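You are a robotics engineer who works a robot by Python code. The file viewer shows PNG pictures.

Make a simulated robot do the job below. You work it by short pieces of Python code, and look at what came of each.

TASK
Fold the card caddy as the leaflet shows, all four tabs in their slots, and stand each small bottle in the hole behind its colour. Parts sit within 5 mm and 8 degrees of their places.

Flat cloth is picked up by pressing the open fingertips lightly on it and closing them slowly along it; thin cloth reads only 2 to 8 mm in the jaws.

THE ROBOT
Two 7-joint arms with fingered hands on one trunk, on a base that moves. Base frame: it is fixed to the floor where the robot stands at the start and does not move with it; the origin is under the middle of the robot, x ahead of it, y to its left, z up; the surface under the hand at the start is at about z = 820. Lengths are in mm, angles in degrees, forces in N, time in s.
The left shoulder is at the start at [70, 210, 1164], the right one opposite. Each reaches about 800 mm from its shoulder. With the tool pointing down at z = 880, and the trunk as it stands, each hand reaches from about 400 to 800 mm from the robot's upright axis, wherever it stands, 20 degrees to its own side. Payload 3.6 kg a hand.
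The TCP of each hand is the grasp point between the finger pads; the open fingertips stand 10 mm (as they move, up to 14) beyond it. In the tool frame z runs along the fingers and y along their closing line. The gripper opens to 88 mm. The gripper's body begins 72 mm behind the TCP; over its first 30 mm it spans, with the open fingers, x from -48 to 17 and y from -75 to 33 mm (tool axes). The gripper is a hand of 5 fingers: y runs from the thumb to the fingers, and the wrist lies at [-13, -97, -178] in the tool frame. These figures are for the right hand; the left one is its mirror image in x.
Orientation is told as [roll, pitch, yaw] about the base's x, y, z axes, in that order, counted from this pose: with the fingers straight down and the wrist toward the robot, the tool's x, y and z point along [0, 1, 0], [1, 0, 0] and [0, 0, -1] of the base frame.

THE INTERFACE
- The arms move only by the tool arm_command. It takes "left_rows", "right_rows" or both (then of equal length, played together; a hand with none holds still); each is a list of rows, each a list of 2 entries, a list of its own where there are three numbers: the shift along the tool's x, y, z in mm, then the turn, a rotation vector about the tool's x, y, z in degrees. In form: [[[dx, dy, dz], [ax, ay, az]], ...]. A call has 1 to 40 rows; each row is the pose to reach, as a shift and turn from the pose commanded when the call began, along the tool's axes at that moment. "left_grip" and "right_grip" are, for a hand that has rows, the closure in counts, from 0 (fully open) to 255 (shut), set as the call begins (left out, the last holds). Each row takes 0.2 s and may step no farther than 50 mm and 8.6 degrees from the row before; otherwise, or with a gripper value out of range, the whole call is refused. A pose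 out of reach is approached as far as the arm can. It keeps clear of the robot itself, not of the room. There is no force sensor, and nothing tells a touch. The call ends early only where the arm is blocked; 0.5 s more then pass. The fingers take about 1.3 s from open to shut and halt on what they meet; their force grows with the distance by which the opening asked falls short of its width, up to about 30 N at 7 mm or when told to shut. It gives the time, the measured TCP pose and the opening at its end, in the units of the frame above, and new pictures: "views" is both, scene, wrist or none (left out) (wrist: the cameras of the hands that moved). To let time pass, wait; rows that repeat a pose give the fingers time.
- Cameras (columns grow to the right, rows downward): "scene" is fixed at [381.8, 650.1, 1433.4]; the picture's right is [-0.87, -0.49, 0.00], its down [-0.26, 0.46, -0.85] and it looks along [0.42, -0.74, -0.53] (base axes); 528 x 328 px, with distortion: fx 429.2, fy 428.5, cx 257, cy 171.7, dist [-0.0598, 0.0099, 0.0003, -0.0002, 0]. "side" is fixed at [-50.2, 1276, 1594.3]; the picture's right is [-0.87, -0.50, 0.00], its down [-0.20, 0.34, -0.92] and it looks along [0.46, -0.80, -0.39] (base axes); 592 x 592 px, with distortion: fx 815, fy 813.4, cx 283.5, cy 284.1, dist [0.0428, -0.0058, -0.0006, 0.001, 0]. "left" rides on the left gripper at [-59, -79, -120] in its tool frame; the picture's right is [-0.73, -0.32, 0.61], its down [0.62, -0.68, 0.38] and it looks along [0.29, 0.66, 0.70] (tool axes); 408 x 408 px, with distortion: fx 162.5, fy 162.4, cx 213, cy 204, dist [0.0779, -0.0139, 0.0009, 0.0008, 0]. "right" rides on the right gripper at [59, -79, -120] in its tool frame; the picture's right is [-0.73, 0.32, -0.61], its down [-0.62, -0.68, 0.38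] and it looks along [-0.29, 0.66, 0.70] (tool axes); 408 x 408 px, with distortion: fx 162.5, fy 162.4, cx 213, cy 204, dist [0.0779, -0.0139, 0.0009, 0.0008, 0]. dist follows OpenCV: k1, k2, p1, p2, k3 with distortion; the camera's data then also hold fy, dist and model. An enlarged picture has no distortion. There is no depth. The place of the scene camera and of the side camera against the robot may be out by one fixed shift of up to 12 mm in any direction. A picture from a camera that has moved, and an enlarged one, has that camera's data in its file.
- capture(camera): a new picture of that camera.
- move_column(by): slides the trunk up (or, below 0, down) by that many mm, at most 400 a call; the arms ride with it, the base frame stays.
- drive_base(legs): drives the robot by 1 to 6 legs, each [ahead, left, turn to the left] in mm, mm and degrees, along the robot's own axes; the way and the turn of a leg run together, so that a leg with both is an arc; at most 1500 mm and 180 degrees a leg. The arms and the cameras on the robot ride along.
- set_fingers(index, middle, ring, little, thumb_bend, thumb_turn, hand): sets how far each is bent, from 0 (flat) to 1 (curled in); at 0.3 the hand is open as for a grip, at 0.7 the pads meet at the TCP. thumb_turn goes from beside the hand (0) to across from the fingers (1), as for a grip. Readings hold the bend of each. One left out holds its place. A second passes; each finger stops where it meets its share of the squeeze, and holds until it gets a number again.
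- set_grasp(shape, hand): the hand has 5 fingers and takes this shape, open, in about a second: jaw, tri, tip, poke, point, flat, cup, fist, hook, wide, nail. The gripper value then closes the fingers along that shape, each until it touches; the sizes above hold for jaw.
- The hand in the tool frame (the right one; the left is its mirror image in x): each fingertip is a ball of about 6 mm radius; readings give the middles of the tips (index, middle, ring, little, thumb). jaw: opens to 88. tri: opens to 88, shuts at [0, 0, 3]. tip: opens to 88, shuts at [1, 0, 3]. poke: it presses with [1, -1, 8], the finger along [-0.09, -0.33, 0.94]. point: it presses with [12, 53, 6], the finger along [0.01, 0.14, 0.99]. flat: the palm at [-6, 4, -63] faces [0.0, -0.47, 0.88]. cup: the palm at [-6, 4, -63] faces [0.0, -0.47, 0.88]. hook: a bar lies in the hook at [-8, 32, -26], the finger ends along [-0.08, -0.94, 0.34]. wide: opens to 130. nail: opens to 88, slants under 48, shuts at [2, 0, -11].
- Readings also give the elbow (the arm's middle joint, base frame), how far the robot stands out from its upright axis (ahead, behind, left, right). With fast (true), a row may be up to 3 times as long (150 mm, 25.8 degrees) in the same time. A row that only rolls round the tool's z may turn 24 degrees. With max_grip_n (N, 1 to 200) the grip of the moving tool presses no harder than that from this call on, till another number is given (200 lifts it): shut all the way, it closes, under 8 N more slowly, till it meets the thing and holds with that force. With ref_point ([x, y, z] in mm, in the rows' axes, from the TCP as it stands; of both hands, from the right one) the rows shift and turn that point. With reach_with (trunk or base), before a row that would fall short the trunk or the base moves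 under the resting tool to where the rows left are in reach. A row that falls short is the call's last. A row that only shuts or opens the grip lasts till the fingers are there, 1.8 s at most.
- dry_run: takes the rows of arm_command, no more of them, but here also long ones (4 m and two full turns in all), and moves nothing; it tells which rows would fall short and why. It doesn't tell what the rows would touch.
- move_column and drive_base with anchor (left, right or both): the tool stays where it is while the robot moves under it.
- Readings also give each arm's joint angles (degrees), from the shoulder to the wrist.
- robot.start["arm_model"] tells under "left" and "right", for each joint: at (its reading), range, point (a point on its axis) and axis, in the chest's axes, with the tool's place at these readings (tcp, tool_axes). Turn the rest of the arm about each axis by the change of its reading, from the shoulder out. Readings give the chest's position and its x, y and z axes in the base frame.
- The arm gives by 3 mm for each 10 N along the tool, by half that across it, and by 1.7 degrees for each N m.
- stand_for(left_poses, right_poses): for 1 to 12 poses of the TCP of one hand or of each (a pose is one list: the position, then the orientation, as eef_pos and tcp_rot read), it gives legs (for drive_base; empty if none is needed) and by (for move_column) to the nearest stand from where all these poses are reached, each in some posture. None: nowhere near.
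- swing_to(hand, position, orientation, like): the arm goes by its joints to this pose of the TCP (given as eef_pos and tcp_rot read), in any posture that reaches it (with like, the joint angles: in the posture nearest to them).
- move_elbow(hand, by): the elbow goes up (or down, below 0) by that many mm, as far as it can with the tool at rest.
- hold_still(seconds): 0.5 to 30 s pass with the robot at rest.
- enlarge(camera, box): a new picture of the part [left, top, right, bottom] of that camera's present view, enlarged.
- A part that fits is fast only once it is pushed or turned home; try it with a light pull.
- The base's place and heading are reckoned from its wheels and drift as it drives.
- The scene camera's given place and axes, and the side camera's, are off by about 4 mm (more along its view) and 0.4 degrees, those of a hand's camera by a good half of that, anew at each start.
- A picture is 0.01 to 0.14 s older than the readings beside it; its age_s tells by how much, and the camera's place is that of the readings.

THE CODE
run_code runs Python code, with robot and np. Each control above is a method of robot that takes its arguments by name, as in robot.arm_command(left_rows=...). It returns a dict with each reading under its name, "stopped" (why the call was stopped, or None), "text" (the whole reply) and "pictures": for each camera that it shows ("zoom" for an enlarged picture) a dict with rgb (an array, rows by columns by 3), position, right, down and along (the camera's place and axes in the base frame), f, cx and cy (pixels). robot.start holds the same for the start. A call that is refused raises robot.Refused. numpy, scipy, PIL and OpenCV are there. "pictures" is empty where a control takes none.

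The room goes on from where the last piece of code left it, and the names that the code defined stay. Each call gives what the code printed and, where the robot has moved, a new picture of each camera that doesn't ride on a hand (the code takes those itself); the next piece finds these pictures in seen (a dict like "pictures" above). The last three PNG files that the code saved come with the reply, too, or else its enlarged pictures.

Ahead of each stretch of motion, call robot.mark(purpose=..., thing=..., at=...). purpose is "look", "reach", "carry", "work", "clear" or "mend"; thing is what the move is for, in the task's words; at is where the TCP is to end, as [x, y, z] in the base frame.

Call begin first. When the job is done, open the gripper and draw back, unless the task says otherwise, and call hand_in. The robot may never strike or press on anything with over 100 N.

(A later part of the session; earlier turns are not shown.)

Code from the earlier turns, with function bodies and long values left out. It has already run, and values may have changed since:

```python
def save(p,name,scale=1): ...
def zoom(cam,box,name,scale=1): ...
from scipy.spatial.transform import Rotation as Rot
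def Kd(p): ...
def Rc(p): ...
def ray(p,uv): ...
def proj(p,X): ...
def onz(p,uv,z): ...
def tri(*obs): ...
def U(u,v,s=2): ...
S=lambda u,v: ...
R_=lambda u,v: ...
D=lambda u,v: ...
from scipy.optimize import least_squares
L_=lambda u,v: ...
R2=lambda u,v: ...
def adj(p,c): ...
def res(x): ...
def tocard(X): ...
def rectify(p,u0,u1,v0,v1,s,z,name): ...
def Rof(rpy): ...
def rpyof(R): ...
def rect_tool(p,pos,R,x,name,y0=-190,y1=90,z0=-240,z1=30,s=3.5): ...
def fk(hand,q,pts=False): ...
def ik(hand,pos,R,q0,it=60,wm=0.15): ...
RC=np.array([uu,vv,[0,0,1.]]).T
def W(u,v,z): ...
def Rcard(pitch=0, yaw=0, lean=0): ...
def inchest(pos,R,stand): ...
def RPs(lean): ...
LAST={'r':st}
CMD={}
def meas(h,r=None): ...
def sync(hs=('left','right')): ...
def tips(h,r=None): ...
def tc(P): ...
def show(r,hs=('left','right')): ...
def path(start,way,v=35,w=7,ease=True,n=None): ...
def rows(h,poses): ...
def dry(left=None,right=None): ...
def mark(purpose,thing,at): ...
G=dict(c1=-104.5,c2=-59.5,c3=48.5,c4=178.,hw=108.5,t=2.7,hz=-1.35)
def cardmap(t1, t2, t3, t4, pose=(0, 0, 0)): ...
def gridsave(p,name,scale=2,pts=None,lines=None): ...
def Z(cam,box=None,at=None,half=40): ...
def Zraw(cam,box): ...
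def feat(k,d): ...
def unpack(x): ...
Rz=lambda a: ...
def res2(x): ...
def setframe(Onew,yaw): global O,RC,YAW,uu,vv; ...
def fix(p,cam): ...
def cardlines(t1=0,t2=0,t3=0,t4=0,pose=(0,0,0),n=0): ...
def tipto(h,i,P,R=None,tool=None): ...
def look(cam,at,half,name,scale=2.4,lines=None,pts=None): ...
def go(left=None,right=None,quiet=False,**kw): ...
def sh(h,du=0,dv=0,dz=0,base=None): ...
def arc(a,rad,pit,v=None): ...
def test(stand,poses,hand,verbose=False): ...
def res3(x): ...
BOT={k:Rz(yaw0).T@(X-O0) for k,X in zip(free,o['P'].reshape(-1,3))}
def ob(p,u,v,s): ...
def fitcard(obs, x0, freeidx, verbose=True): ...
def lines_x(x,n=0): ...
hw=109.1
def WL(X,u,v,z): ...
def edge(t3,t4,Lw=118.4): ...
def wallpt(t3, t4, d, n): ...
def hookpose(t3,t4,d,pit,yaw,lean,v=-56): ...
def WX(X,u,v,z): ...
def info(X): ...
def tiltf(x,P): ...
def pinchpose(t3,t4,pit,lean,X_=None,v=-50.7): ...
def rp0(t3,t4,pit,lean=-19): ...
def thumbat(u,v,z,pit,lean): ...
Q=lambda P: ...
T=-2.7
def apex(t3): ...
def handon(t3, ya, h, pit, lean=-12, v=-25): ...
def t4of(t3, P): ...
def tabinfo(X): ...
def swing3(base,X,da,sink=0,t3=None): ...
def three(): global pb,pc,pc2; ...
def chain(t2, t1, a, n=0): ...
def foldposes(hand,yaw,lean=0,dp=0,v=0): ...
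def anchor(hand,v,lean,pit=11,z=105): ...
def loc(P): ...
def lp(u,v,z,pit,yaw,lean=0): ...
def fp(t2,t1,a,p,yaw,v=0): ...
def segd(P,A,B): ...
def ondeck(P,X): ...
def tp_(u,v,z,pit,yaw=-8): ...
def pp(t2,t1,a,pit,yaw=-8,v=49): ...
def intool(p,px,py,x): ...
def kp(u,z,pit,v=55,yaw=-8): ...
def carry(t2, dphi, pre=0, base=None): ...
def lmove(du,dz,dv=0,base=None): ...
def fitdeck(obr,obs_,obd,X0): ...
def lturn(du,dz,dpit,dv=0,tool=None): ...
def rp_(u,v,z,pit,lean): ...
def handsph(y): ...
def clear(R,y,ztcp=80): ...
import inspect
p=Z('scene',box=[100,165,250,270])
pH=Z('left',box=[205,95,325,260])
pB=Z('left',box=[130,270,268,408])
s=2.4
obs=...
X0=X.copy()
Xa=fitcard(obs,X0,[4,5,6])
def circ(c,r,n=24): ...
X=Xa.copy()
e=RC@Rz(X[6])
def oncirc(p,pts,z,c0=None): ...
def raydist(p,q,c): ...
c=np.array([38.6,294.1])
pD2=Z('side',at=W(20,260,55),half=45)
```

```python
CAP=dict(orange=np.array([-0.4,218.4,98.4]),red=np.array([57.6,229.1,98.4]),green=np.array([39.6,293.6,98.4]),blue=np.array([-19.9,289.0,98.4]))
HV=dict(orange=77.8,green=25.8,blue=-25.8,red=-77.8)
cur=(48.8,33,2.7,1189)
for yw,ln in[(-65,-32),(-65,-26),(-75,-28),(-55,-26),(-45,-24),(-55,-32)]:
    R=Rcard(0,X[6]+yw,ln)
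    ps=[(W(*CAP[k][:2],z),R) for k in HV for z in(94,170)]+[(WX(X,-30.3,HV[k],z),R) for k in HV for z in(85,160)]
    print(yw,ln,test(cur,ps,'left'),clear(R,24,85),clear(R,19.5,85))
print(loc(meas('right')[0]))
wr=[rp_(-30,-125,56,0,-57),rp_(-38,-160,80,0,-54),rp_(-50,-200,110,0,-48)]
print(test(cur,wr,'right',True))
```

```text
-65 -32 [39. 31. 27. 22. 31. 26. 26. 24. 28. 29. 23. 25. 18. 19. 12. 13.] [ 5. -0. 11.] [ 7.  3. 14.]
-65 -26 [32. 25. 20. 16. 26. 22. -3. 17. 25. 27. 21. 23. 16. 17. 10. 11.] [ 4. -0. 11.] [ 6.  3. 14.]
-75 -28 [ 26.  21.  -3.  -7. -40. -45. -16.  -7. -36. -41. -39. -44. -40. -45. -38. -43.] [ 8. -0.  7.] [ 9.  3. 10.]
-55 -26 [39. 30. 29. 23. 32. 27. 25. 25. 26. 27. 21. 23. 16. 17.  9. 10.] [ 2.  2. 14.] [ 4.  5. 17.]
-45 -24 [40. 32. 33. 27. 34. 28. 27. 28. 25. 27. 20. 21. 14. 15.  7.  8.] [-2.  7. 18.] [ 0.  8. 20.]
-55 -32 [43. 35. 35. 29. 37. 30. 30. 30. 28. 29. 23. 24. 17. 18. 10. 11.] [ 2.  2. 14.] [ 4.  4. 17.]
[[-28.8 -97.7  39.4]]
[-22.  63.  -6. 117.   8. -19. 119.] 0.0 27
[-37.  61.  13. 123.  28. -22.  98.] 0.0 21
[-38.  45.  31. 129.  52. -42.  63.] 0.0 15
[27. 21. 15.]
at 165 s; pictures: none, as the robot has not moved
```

```python
RP=Rcard(0,X[6]-58,-32); RQ=Rcard(0,X[6]-63,-32)
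GC=np.array([1.3,0,3.])   # grasp centre in the tool frame
def gp(k,dz=0,R=RP): return (W(*CAP[k][:2],91.2+dz)-R@GC,R)
mark('reach','orange bottle',gp('orange')[0])
r=robot.set_grasp(shape='tri',hand='left'); LAST['r']=r
print(r['left_fingertips'],r['left_opening'])
wr=[rp_(-30,-125,56,0,-57),rp_(-37,-160,78,0,-56),rp_(-48,-195,100,0,-53)]
a=path(CMD['left'],[gp('orange',30)],n=8)
b=path(CMD['right'],wr,n=8)
r=go(left=a,right=b,left_grip=int(255*(1-48/88)),max_grip_n=12)
print(r['left_fingertips'],r['left_opening'],r['left_joint angles'],r['right_joint angles'])
pL=Z('left'); gridsave(pL,'a.png',2.4,lines=[circ(W(*CAP[k]),13.3) for k in CAP],pts=tips('left'))
pR=Z('right'); gridsave(pR,'b.png',2.4,lines=[circ(WX(X,-30.3,v,45),17.5) for v in HV.values()])
pD=look('side',W(-10,130,50),130,'c.png')
```

```text
[[-7.3, 48.7, 2.3], [7.0, 46.6, 3.4], [21.5, -6.3, -46.6], [29.3, -6.4, -52.1], [0.2, -44.6, 2.9]] 81.6
t 169.2 stopped None
left tcp(card) [ -2.8 217.  122.7] open 47.8 q [  89.   20. -105.   75.   99.  -28.  -54.] err [ 0.2 -1.  -0.4] [0.1 0.1 0.3]
   tips tool [[-7.1, 29.7, 4.2], [7.7, 29.7, 3.7], [21.5, -6.3, -46.6], [29.3, -6.4, -52.1], [0.0, -29.8, 3.2]] bend [0.48, 0.48, 0.95, 0.96, 0.48, 1.0]
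right tcp(card) [-133.9 -149.4   99.5] open 75.7 q [-66.  68.  35. 127.  11. -16. 123.] err [ 2.6  2.2 -0.5] [-0.1 -0.1 -0.4]
   tips tool [[4.5, 43.0, 3.6], [-9.1, 44.6, 3.7], [-23.4, 44.6, 0.3], [-34.8, 40.5, -11.6], [0.0, -44.0, 3.8]] bend [0.36, 0.36, 0.36, 0.39, 0.35, 0.98]
[[-7.1, 29.7, 4.2], [7.7, 29.7, 3.7], [21.5, -6.3, -46.6], [29.3, -6.4, -52.1], [0.0, -29.8, 3.2]] 47.8 [89.0, 20.3, -105.1, 75.4, 99.2, -27.5, -54.0] [-66.2, 68.5, 35.4, 127.0, 10.9, -15.7, 122.7]
at 169 s; pictures: scene, side, a.png, b.png, c.png
```

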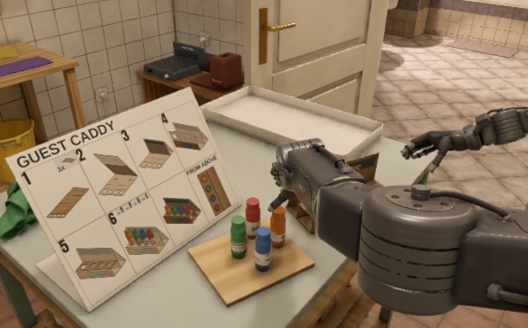

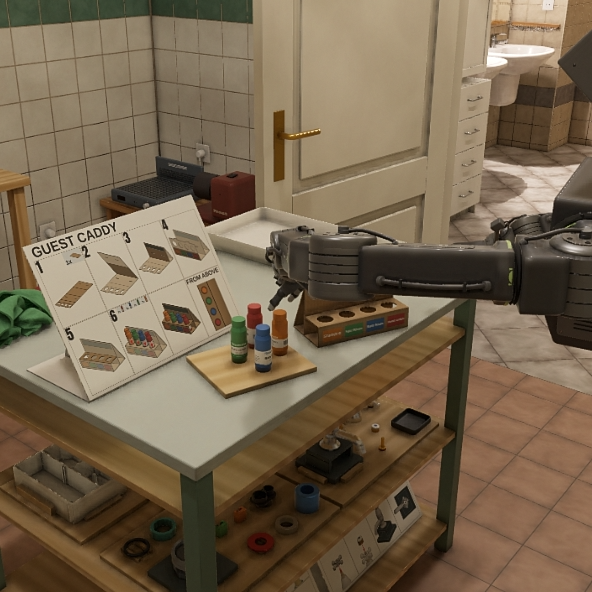

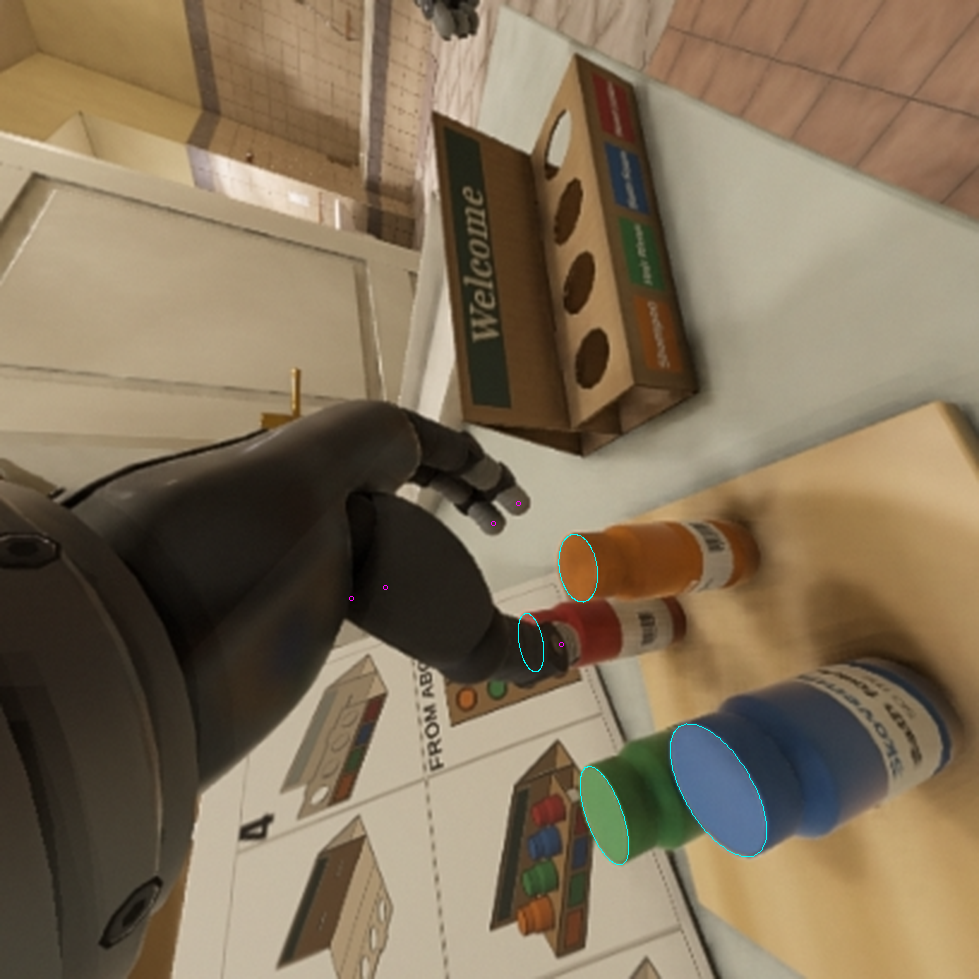

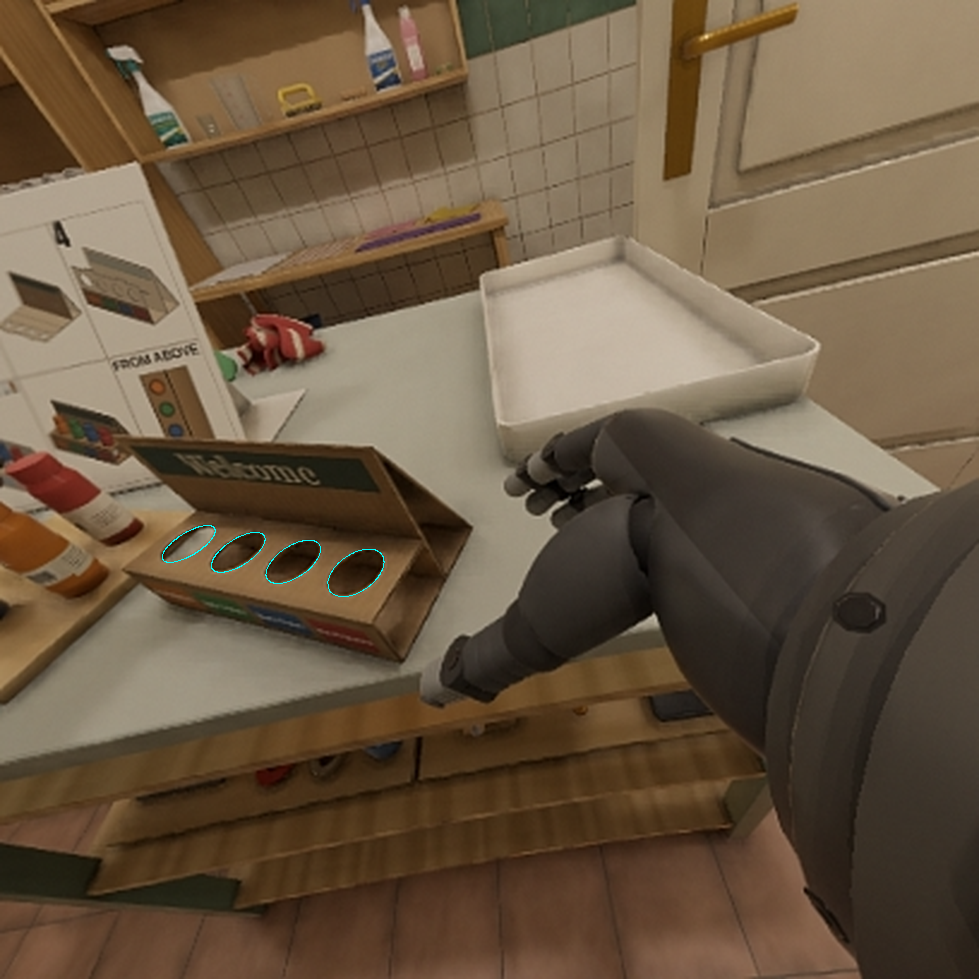

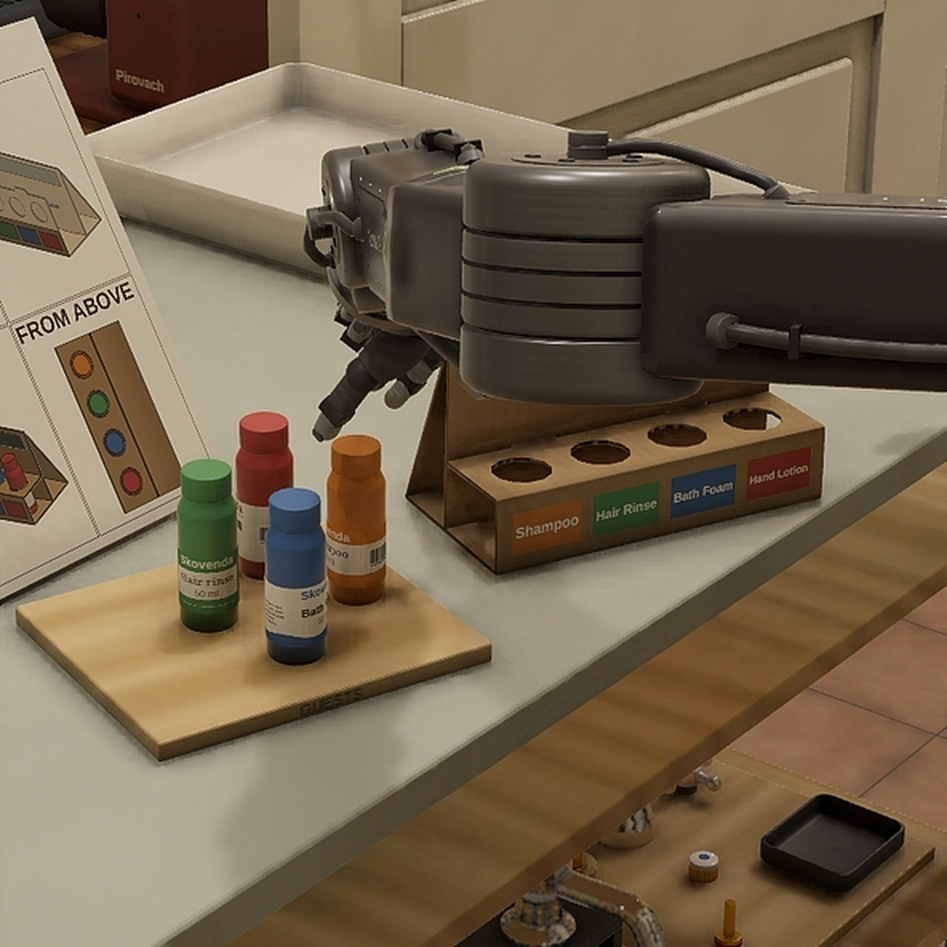

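```python
GC=np.array([0.1,0,3.6])
def gp(k,dz=0,R=RP): return (W(*CAP[k][:2],91.2+dz)-R@GC,R)
def errv(h='left'): return meas(h)[0]-CMD[h][0]
e0=errv()
p,R=gp('orange'); p=p-e0*0.7
r=go(left=path(CMD['left'],[(p,R)],n=3))
print(tc(meas('left')[0]+meas('left')[1]@GC))
r=go(left=[CMD['left']],left_grip=255,max_grip_n=12)
print(np.array([tc(t) for t in tips('left')]).round(1))
pL=Z('left',box=[180,180,300,300]); gridsave(pL,'a.png',2.4,lines=[circ(W(*CAP['orange']),13.3),circ(W(*CAP['orange'][:2],8),15.75)],pts=tips('left'))
pD=look('side',W(*CAP['orange'][:2],60),45,'c.png')
```

```text
t 170.2 stopped None
left tcp(card) [ -3.  217.6  95.5] open 47.8 q [  86.   20. -105.   73.   98.  -26.  -56.] err [-0.5 -1.2  1. ] [-0.   0.1  0.3]
   tips tool [[-7.1, 29.7, 4.2], [7.7, 29.7, 3.7], [21.5, -6.3, -46.6], [29.3, -6.4, -52.1], [0.0, -29.8, 3.2]] bend [0.48, 0.48, 0.95, 0.96, 0.48, 1.0]
[ -1.  217.9  92.5]
t 171.9 stopped None
left tcp(card) [ -2.9 217.9  95.2] open 18.8 q [  86.   20. -105.   73.   98.  -26.  -56.] err [-0.4 -0.9  0.7] [0.1 0.2 0.3]
   tips tool [[-7.8, 13.8, 3.8], [7.0, 13.3, 2.6], [20.3, -6.0, -48.1], [31.0, -7.0, -53.6], [0.0, -19.5, 1.4]] bend [0.62, 0.64, 0.97, 0.98, 0.58, 1.0]
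[[ -5.  203.5  87.8]
 [  6.6 206.1  96.6]
 [-11.9 222.3 146.8]
 [ -6.  224.3 157.1]
 [ -5.6 237.2  94. ]]
at 172 s; pictures: scene, side, a.png, c.png
```

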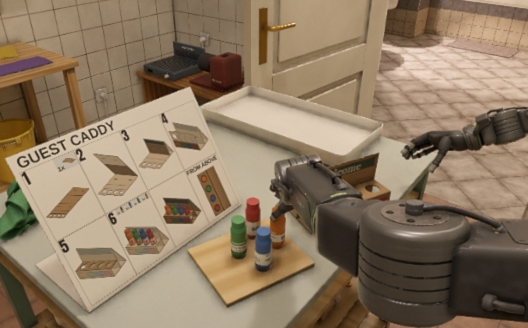

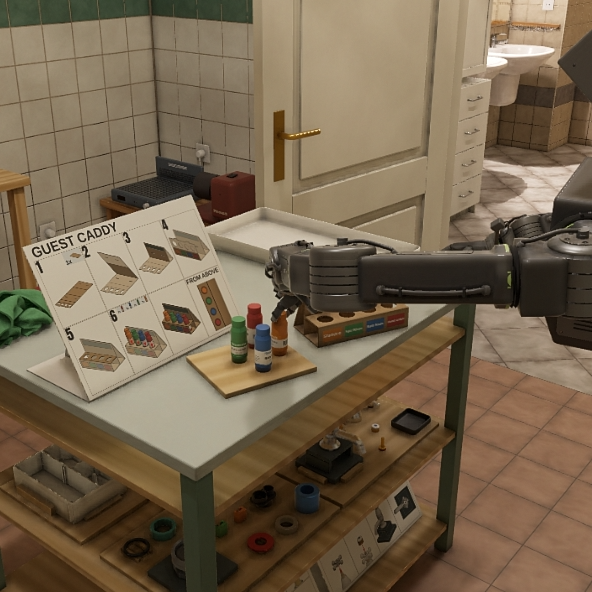

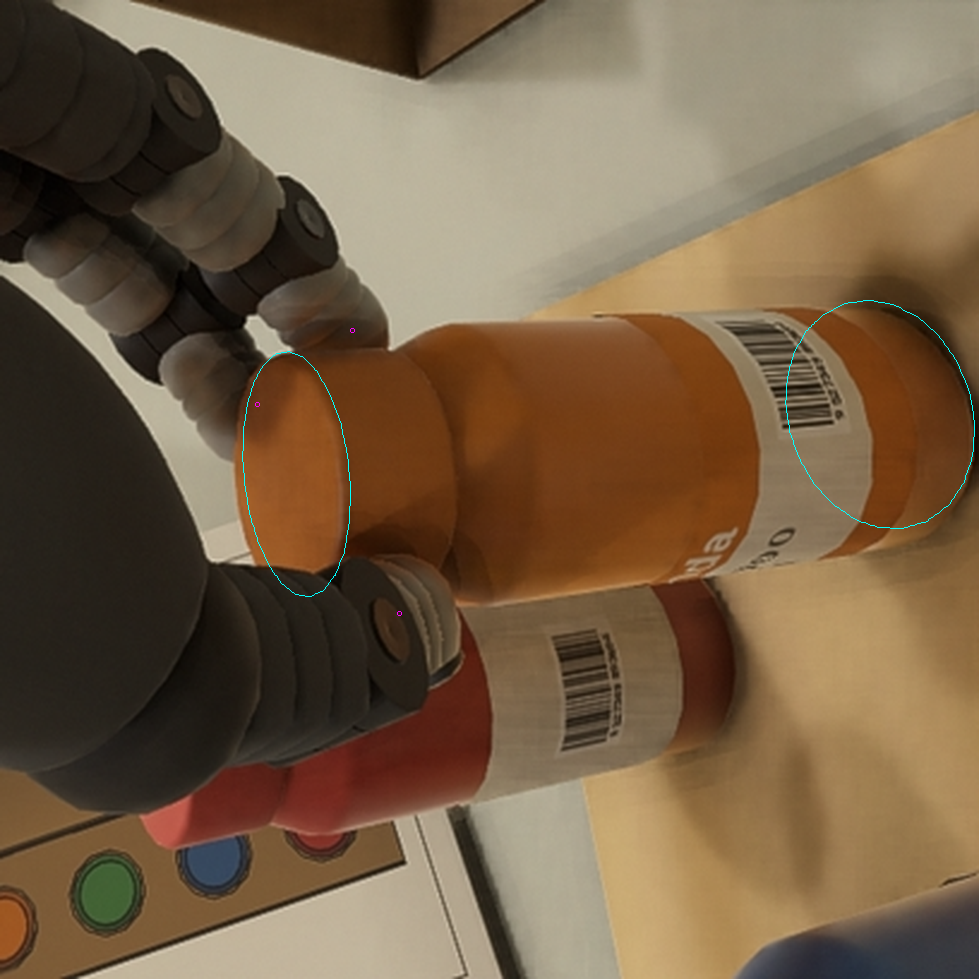

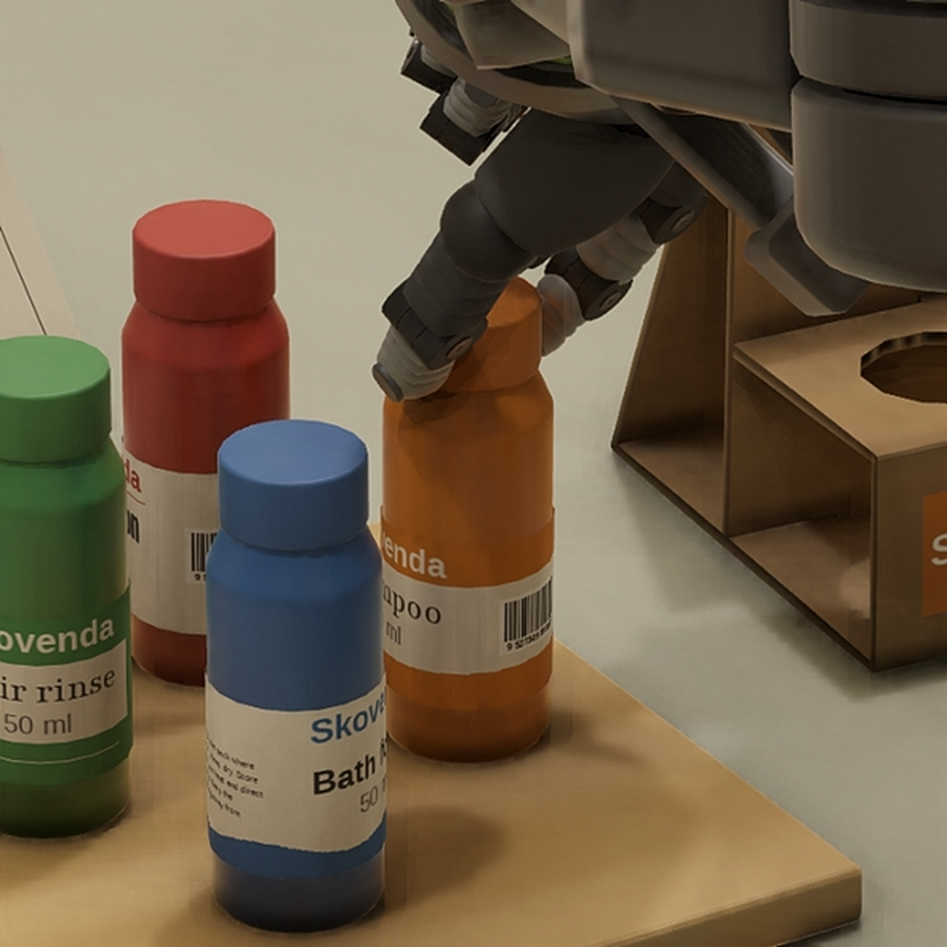

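```python
def inhand(k):
    p,R=meas('left'); return R.T@(W(*CAP[k][:2],8)-p)
BT=inhand('orange'); print(BT)
def bp(u,v,z,R=RQ): return (WX(X,u,v,z)-R@BT,R)
p0,R=CMD['left']
Rm=Rcard(0,X[6]-61,-32)
way=[(p0+[0,0,22],R),bp(-55,175,60,Rm),bp(-35,105,64),bp(-30.8,77.8,54)]
mark('carry','orange bottle',bp(-30.3,77.8,0)[0])
r=go(left=path(CMD['left'],way,v=22))
def bott(p,R,BT,ax=None):
    b=p+R@BT; up=np.array([0,0,1.]) if ax is None else ax
    return [circ(b,15.75),circ(b+70*up,15.75),circ(b+90.4*up,13.3)]
def holes(): return [circ(WX(X,-30.3,v,45),17.5) for v in HV.values()]
def views(k,z=70):
    global pL,pR,pD
    p,R=meas('left'); print('foot local',loc(p+R@BT).round(1))
    L=bott(p,R,BT)+holes()
    pL=Z('left',box=[190,165,330,305]); gridsave(pL,'a.png',2.4,lines=L)
    pR=look('right',WX(X,-30.3,HV[k],z+15),45,'b.png',lines=L)
    pD=look('side',WX(X,-30.3,HV[k],z),45,'c.png',lines=L)
views('orange')
```

```text
[-43.7   0.1  75.4]
t 174.5 stopped None
left tcp(card) [-21.9  92.6 140.6] open 17.1 q [  93.    6. -107.   75.   93.  -27.  -40.] err [-1.3 -1.8 -0.6] [-0.3  0.1 -0.2]
   tips tool [[-7.8, 13.8, 3.8], [7.0, 13.3, 2.6], [21.8, -5.0, -54.3], [31.3, -4.3, -58.6], [0.0, -19.5, 1.4]] bend [0.62, 0.64, 1.0, 1.0, 0.58, 1.0]
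foot local [[-31.2  75.1  53.4]]
at 174 s; pictures: scene, side, a.png, b.png, c.png
```

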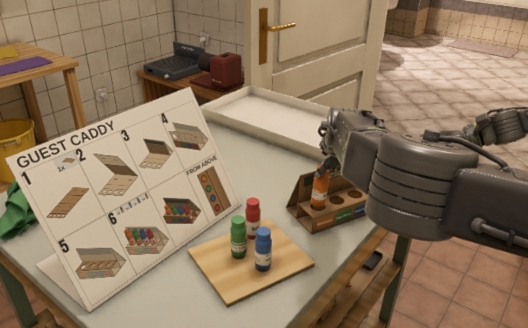

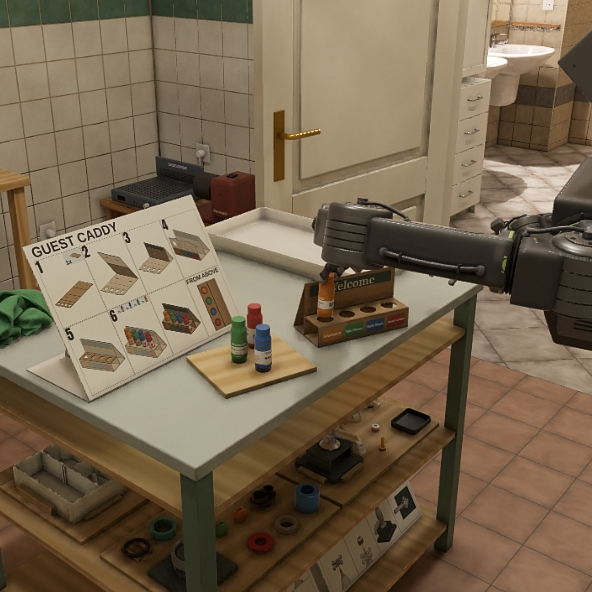

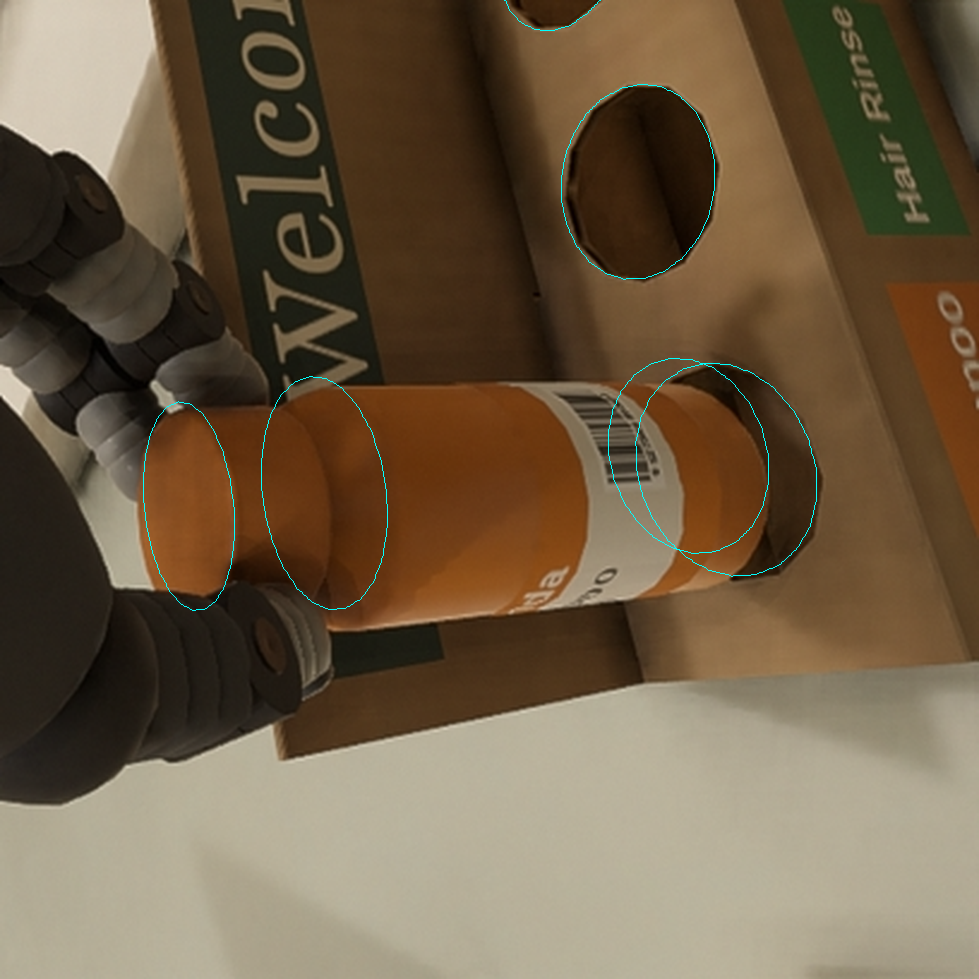

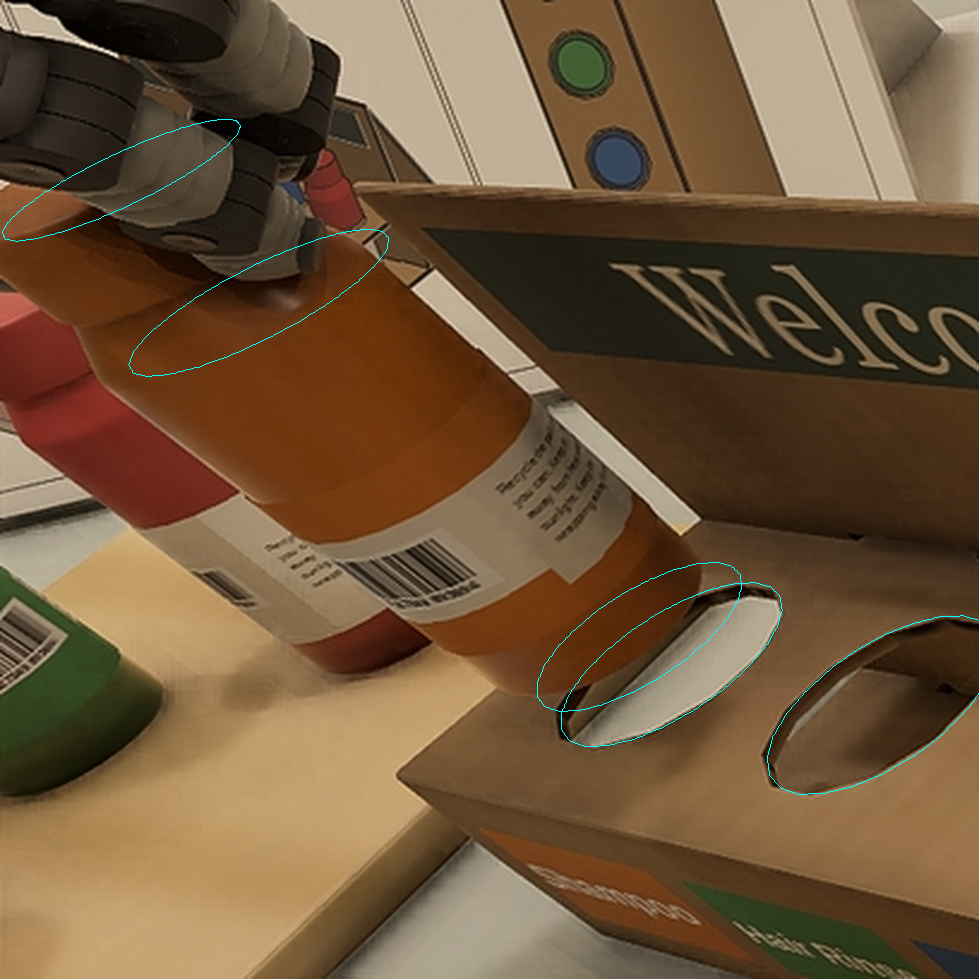

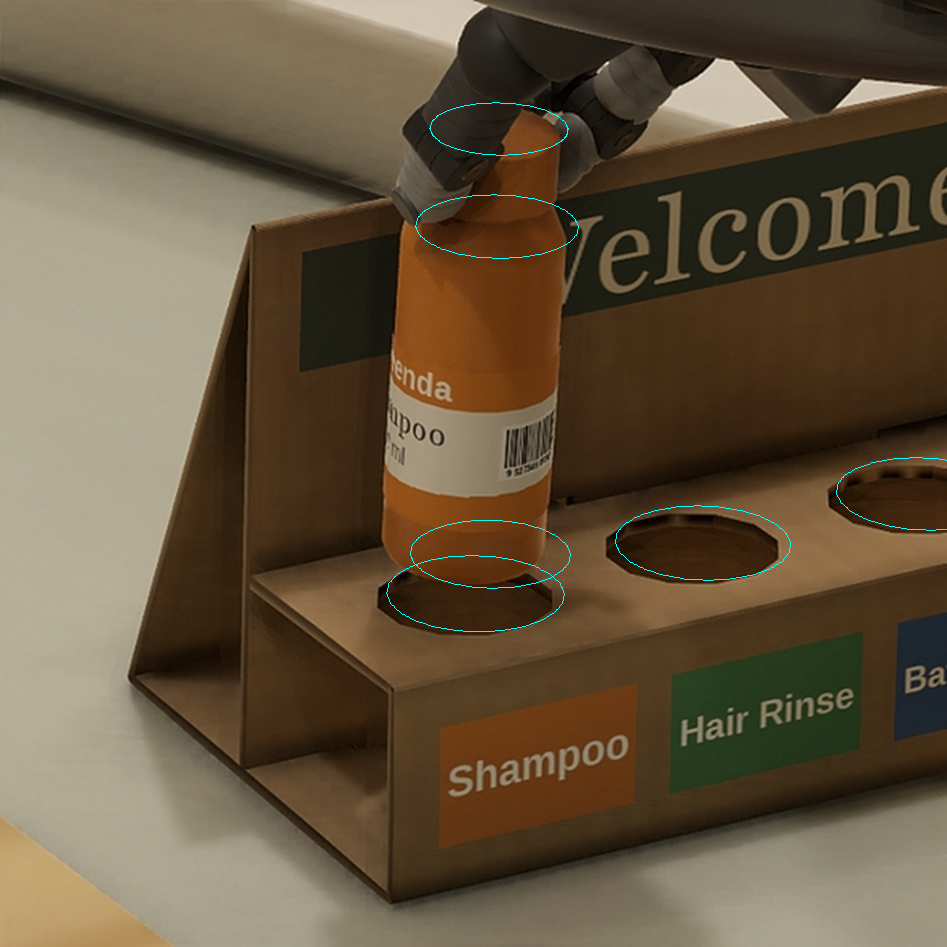

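```python
def fitaxis(sets,r0=15.85,zref=45):
    rays=[]
    for p,pts,sc,off in sets:
        for q in pts:
            o,v=ray(p,U(q[0]+off[0],q[1]+off[1],sc)); rays.append((loc(o)[0],v@e))
    c0=loc(meas('left')[0]+meas('left')[1]@BT)[0]
    def rs(x):
        c=np.array([x[0],x[1],zref]); a=np.array([x[2],x[3],1]); out=[]
        for o,v in rays:
            n=np.cross(a,v); n/=np.linalg.norm(n); out.append(abs((o-c)@n)-r0)
        return out
    f=least_squares(rs,[c0[0],c0[1],0,0],loss='soft_l1'); print('at z',zref,f.x[:2].round(1),'tilt deg u,v',np.degrees(f.x[2:]).round(1),'res',f.fun.round(1)); return f.x
SL=(pL,[(340,385),(450,384),(560,382),(650,384),(370,627),(480,616),(600,603),(680,590)],2.4,(0,0))
SR=(pR,[(385,268),(470,343),(560,423),(660,520),(110,390),(200,465),(330,570),(440,650)],2.4,(0,0))
SD=(pD,[(399,245),(392,350),(385,450),(383,530),(564,250),(561,350),(553,470),(548,530)],1.6,(10,-3))
ax=fitaxis([SL,SR,SD]); fitaxis([SL,SR]); fitaxis([SL,SD]); fitaxis([SL])
print(loc(meas('left')[0]+meas('left')[1]@GC))
```

```text
at z 45 [-32.4  80.2] tilt deg u,v [-1.  -1.9] res [ 0.3  0.3  0.4 -0.   0.2  0.4  0.7  0.2 -0.   0.4  0.7  0.4 -0.1  0.3  0.7  0.1  0.2  0.4  0.6  0.1 -0.   0.6  0.6  0.4]
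at z 45 [-32.2  80.3] tilt deg u,v [-1.2 -2.1] res [ 0.2  0.3  0.5  0.1  0.2  0.5  0.6  0.1 -0.   0.3  0.7  0.3 -0.2  0.3  0.7  0.2]
at z 45 [-33.6  80.6] tilt deg u,v [-0.3 -2.2] res [ 0.3  0.3  0.5  0.1  0.1  0.3  0.4 -0.1  0.2  0.5  0.8  0.3 -0.1  0.5  0.4  0.2]
at z 45 [-34.5  80.7] tilt deg u,v [-1.6 -2. ] res [-0.1 -0.   0.2 -0.1 -0.1  0.1  0.3 -0.2]
[[-32.1  75.3 137.6]]
at 174 s; pictures: none, as the robot has not moved
```

```python
def setbottle(ax,zref=45):
    global BT,AT
    p,R=meas('left'); z=loc(p+R@BT)[0][2]
    a=np.array([ax[2],ax[3],1.]); foot=np.array([ax[0],ax[1],zref])+a*(z-zref)
    BT=R.T@(WX(X,*foot)-p); AT=R.T@(e@a/np.linalg.norm(a))
def upright(R):
    a=R@AT; w=np.cross(a,[0,0,1.]); return Rot.from_rotvec(w).as_matrix()@R
def aim(u,v,z,R=None):
    # command that puts the measured foot at (u,v,z), upright, given the present following error
    pm,Rm=meas('left'); pc,Rc_=CMD['left']; Rt=upright(Rm if R is None else R)
    return (WX(X,u,v,z)-Rt@BT-(pm-pc),Rt@Rm.T@Rc_)
def bott(p,R,BT,ax=None):
    b=p+R@BT; up=R@AT
    return [circ(b,15.75),circ(b+70*up,15.75),circ(b+90.4*up,13.3)]
setbottle(ax); print(BT,AT)
r=go(left=path(CMD['left'],[aim(-30.5,77.8,51),aim(-30.5,77.8,47)],n=3))
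views('orange')
```

```text
[-42.9  -4.8  75.9] [ 0.5  0.  -0.9]
t 175.5 stopped None
left tcp(card) [-16.5  94.5 134. ] open 17.0 q [  90.    6. -105.   72.   97.  -28.  -45.] err [ 0.4  0.6 -0.9] [ 0.1 -0.2 -0.2]
   tips tool [[-7.8, 13.8, 3.8], [7.0, 13.3, 2.6], [20.6, -4.3, -55.0], [31.3, -4.3, -58.6], [-0.6, -18.8, 3.0]] bend [0.61, 0.64, 1.0, 1.0, 0.58, 1.0]
foot local [[-29.7  81.4  46.7]]
at 175 s; pictures: scene, side, a.png, b.png, c.png
```

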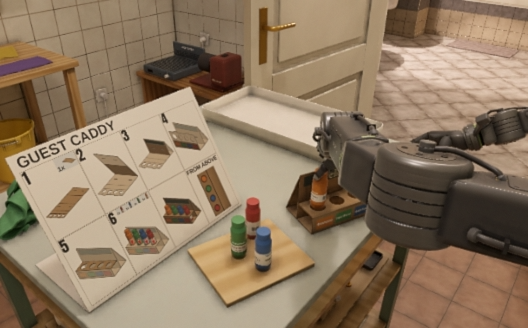

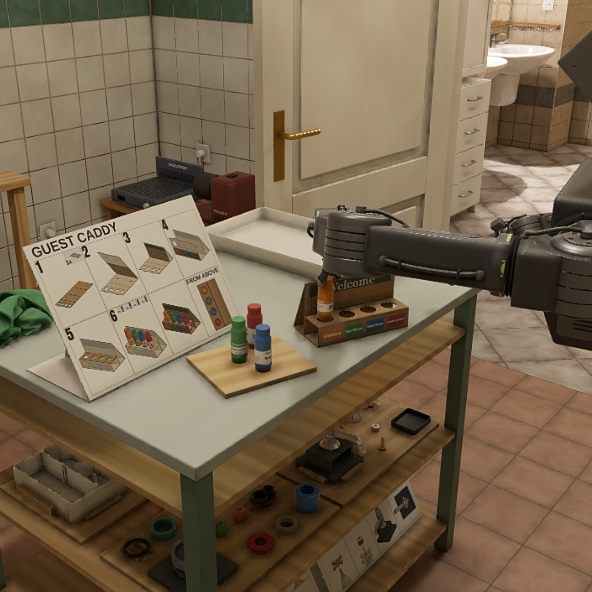

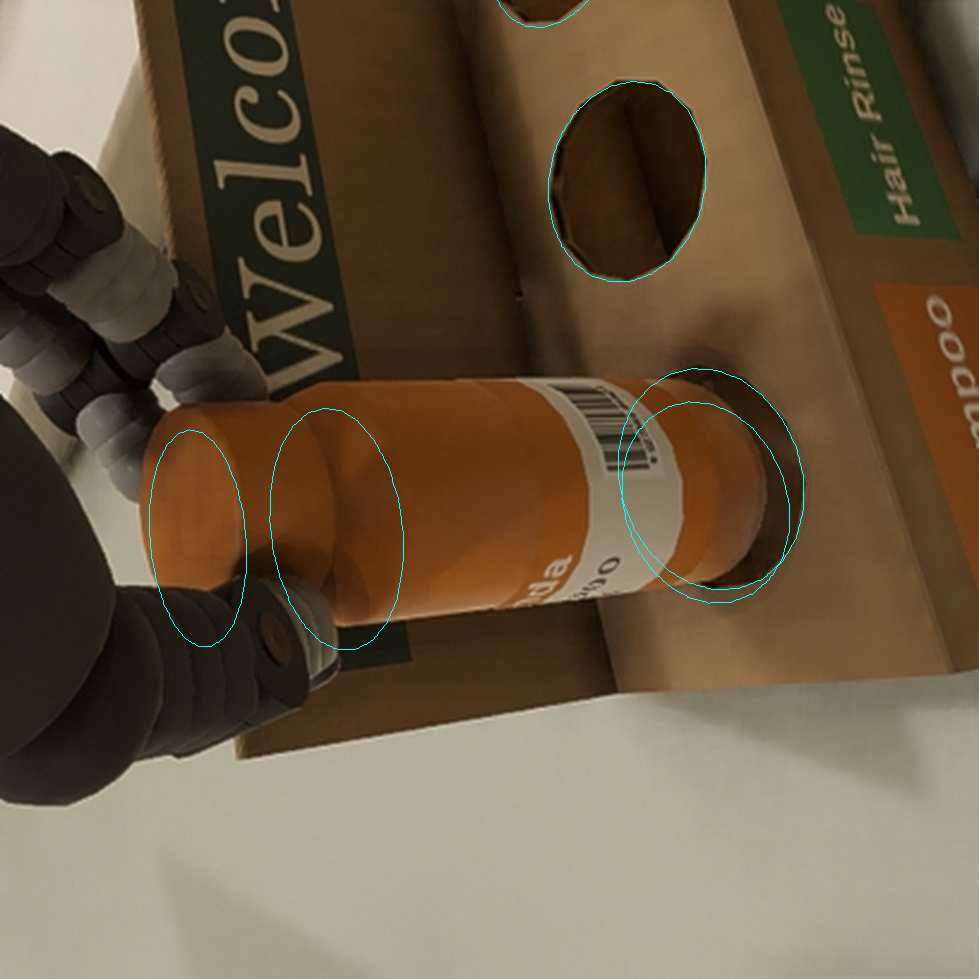

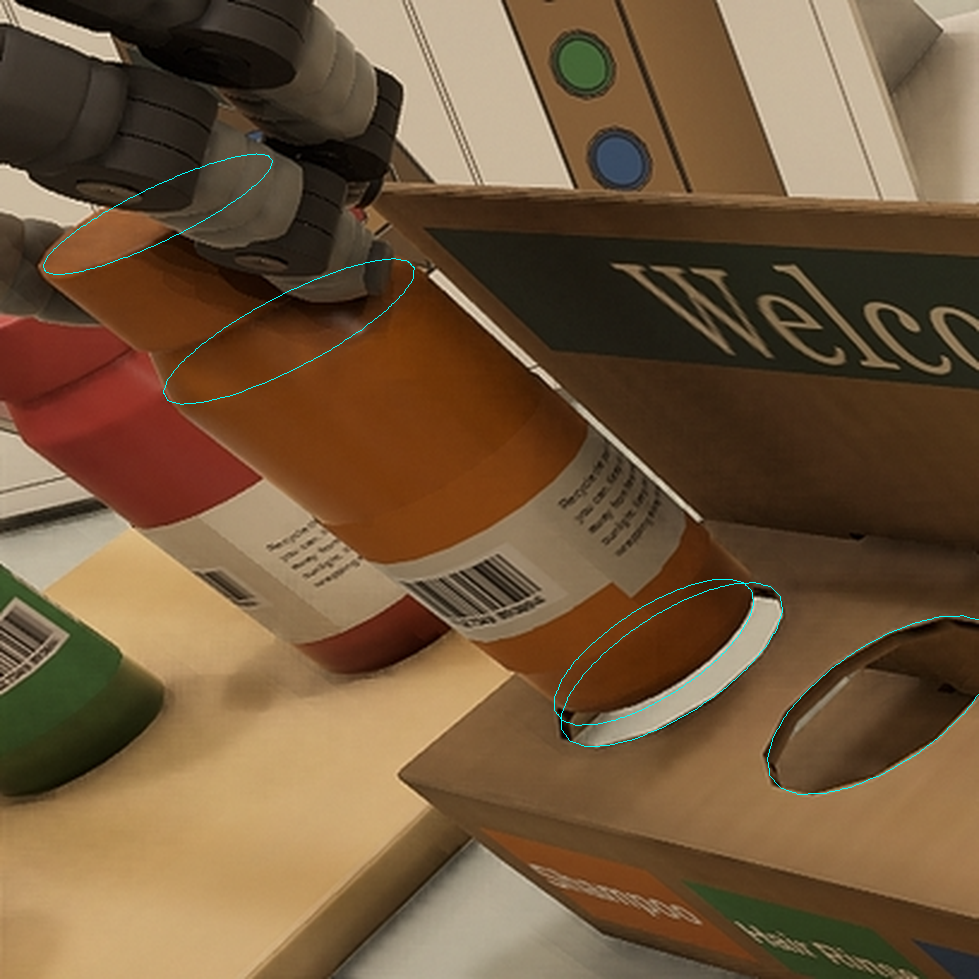

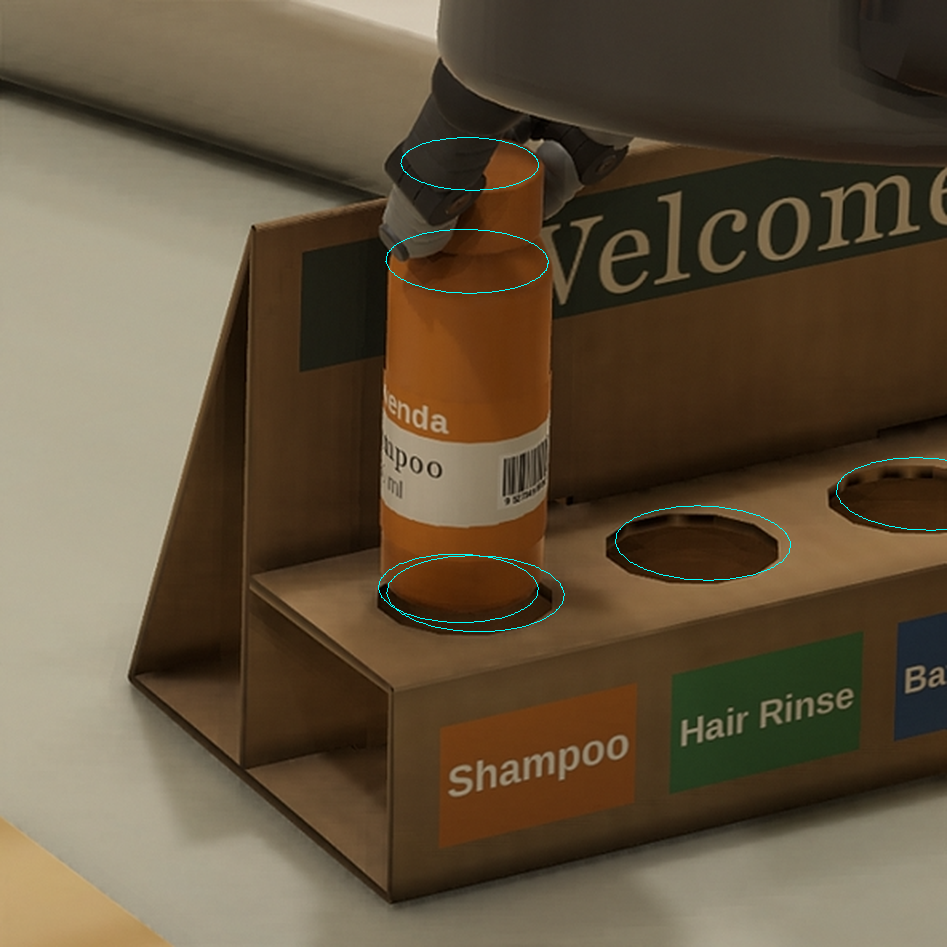

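```python
def fresh():
    r=robot.capture(camera='left')
    if 'left_eef_pos' in r: LAST['r']={**LAST['r'],**{k:v for k,v in r.items() if k not in('pictures',)}}
    else: print('no readings',r.keys())
print(tc(meas('left')[0])); fresh(); print(tc(meas('left')[0]),'err',errv()@RC)
SL=(pL,[(340,381),(450,379),(560,378),(650,379),(370,621),(480,609),(600,597),(670,588)],2.4,(0,0))
SR=(pR,[(440,290),(530,371),(620,455),(715,540),(185,417),(260,478),(390,580),(490,660)],2.4,(0,0))
SD=(pD,[(387,280),(386,350),(381,450),(381,560),(552,290),(551,350),(549,470),(545,560)],1.6,(10,-3))
ax=fitaxis([SL,SR,SD],r0=16.1); fitaxis([SL,SR],r0=16.1); fitaxis([SL,SD],r0=16.1); fitaxis([SL],r0=16.1)
```

```text
[-16.5  94.5 134. ]
no readings dict_keys(['stopped', 'text', 'taken', 'pictures'])
[-16.5  94.5 134. ] err [ 0.4  0.6 -0.9]
at z 45 [-29.6  78. ] tilt deg u,v [-0.9 -0.1] res [ 0.2  0.3  0.4  0.1 -0.7 -0.5 -0.1 -0.2 -0.5 -0.3 -0.3  0.1 -0.2 -0.  -0.   0.2  0.4  0.2  0.7  0.2 -0.6 -0.4  0.  -0.2]
at z 45 [-29.7  77.9] tilt deg u,v [-1.  -0.3] res [-0.3 -0.   0.1 -0.1 -0.3 -0.2  0.1 -0.  -0.4 -0.2 -0.2  0.1 -0.3 -0.1 -0.1  0. ]
at z 45 [-29.2  77.9] tilt deg u,v [ 0.7 -0.7] res [ 0.   0.2  0.3  0.1  0.   0.   0.2  0.  -0.  -0.1  0.5  0.1 -0.1 -0.   0.3 -0. ]
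at z 45 [-30.6  78. ] tilt deg u,v [ 1.4 -0.7] res [-0.1  0.1  0.1 -0.1 -0.  -0.   0.1 -0.1]
at 175 s; pictures: none, as the robot has not moved
```

```python
st=robot.start; ps=st['pictures']['left']; p_,R_=meas('left',st)
CT=R_.T@(np.array(ps['position'])-p_); CR=Rc(ps)@R_
print(CT,CR.round(3))
def rest():
    q=robot.capture(camera='left')['pictures']['left']; R=Rc(q).T@CR; u_,_,vt=np.linalg.svd(R); R=u_@vt
    return np.array(q['position'])-R@CT,R
pr,Rr=rest(); print('rest',tc(pr),'cmd',tc(CMD['left'][0]),'read',tc(meas('left')[0]),np.degrees(Rot.from_matrix(Rr@CMD['left'][1].T).as_rotvec()).round(2))
```

```text
[ -58.3  -77.4 -119.2] [[-0.7 -0.3  0.6]
 [ 0.6 -0.7  0.4]
 [ 0.3  0.7  0.7]]
rest [-18.2  94.9 135.3] cmd [-16.9  93.8 134.9] read [-16.5  94.5 134. ] [ 0.1 -0.2 -0.2]
at 175 s; pictures: none, as the robot has not moved
```

```python
p,R=CMD['left']
r=go(left=path(CMD['left'],[(p+[0,0,-8]-e[:,0]*0.4,R),(p+[0,0,-48.7]-e[:,0]*0.6,R)],n=7))
views('orange',50)
```

```text
t 177.2 stopped None
left tcp(card) [-17.4  95.2  89.4] open 16.2 q [  86.    5. -107.   68.   96.  -24.  -48.] err [0.1 1.2 3.2] [ 0.  -0.1 -0.2]
   tips tool [[-7.8, 13.8, 3.8], [8.4, 13.9, 3.9], [20.6, -4.3, -55.0], [31.3, -4.3, -58.6], [-0.1, -18.9, 3.4]] bend [0.61, 0.64, 1.0, 1.0, 0.6, 1.0]
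foot local [[-30.9  81.7   2.1]]
at 177 s; pictures: scene, side, a.png, b.png, c.png
```

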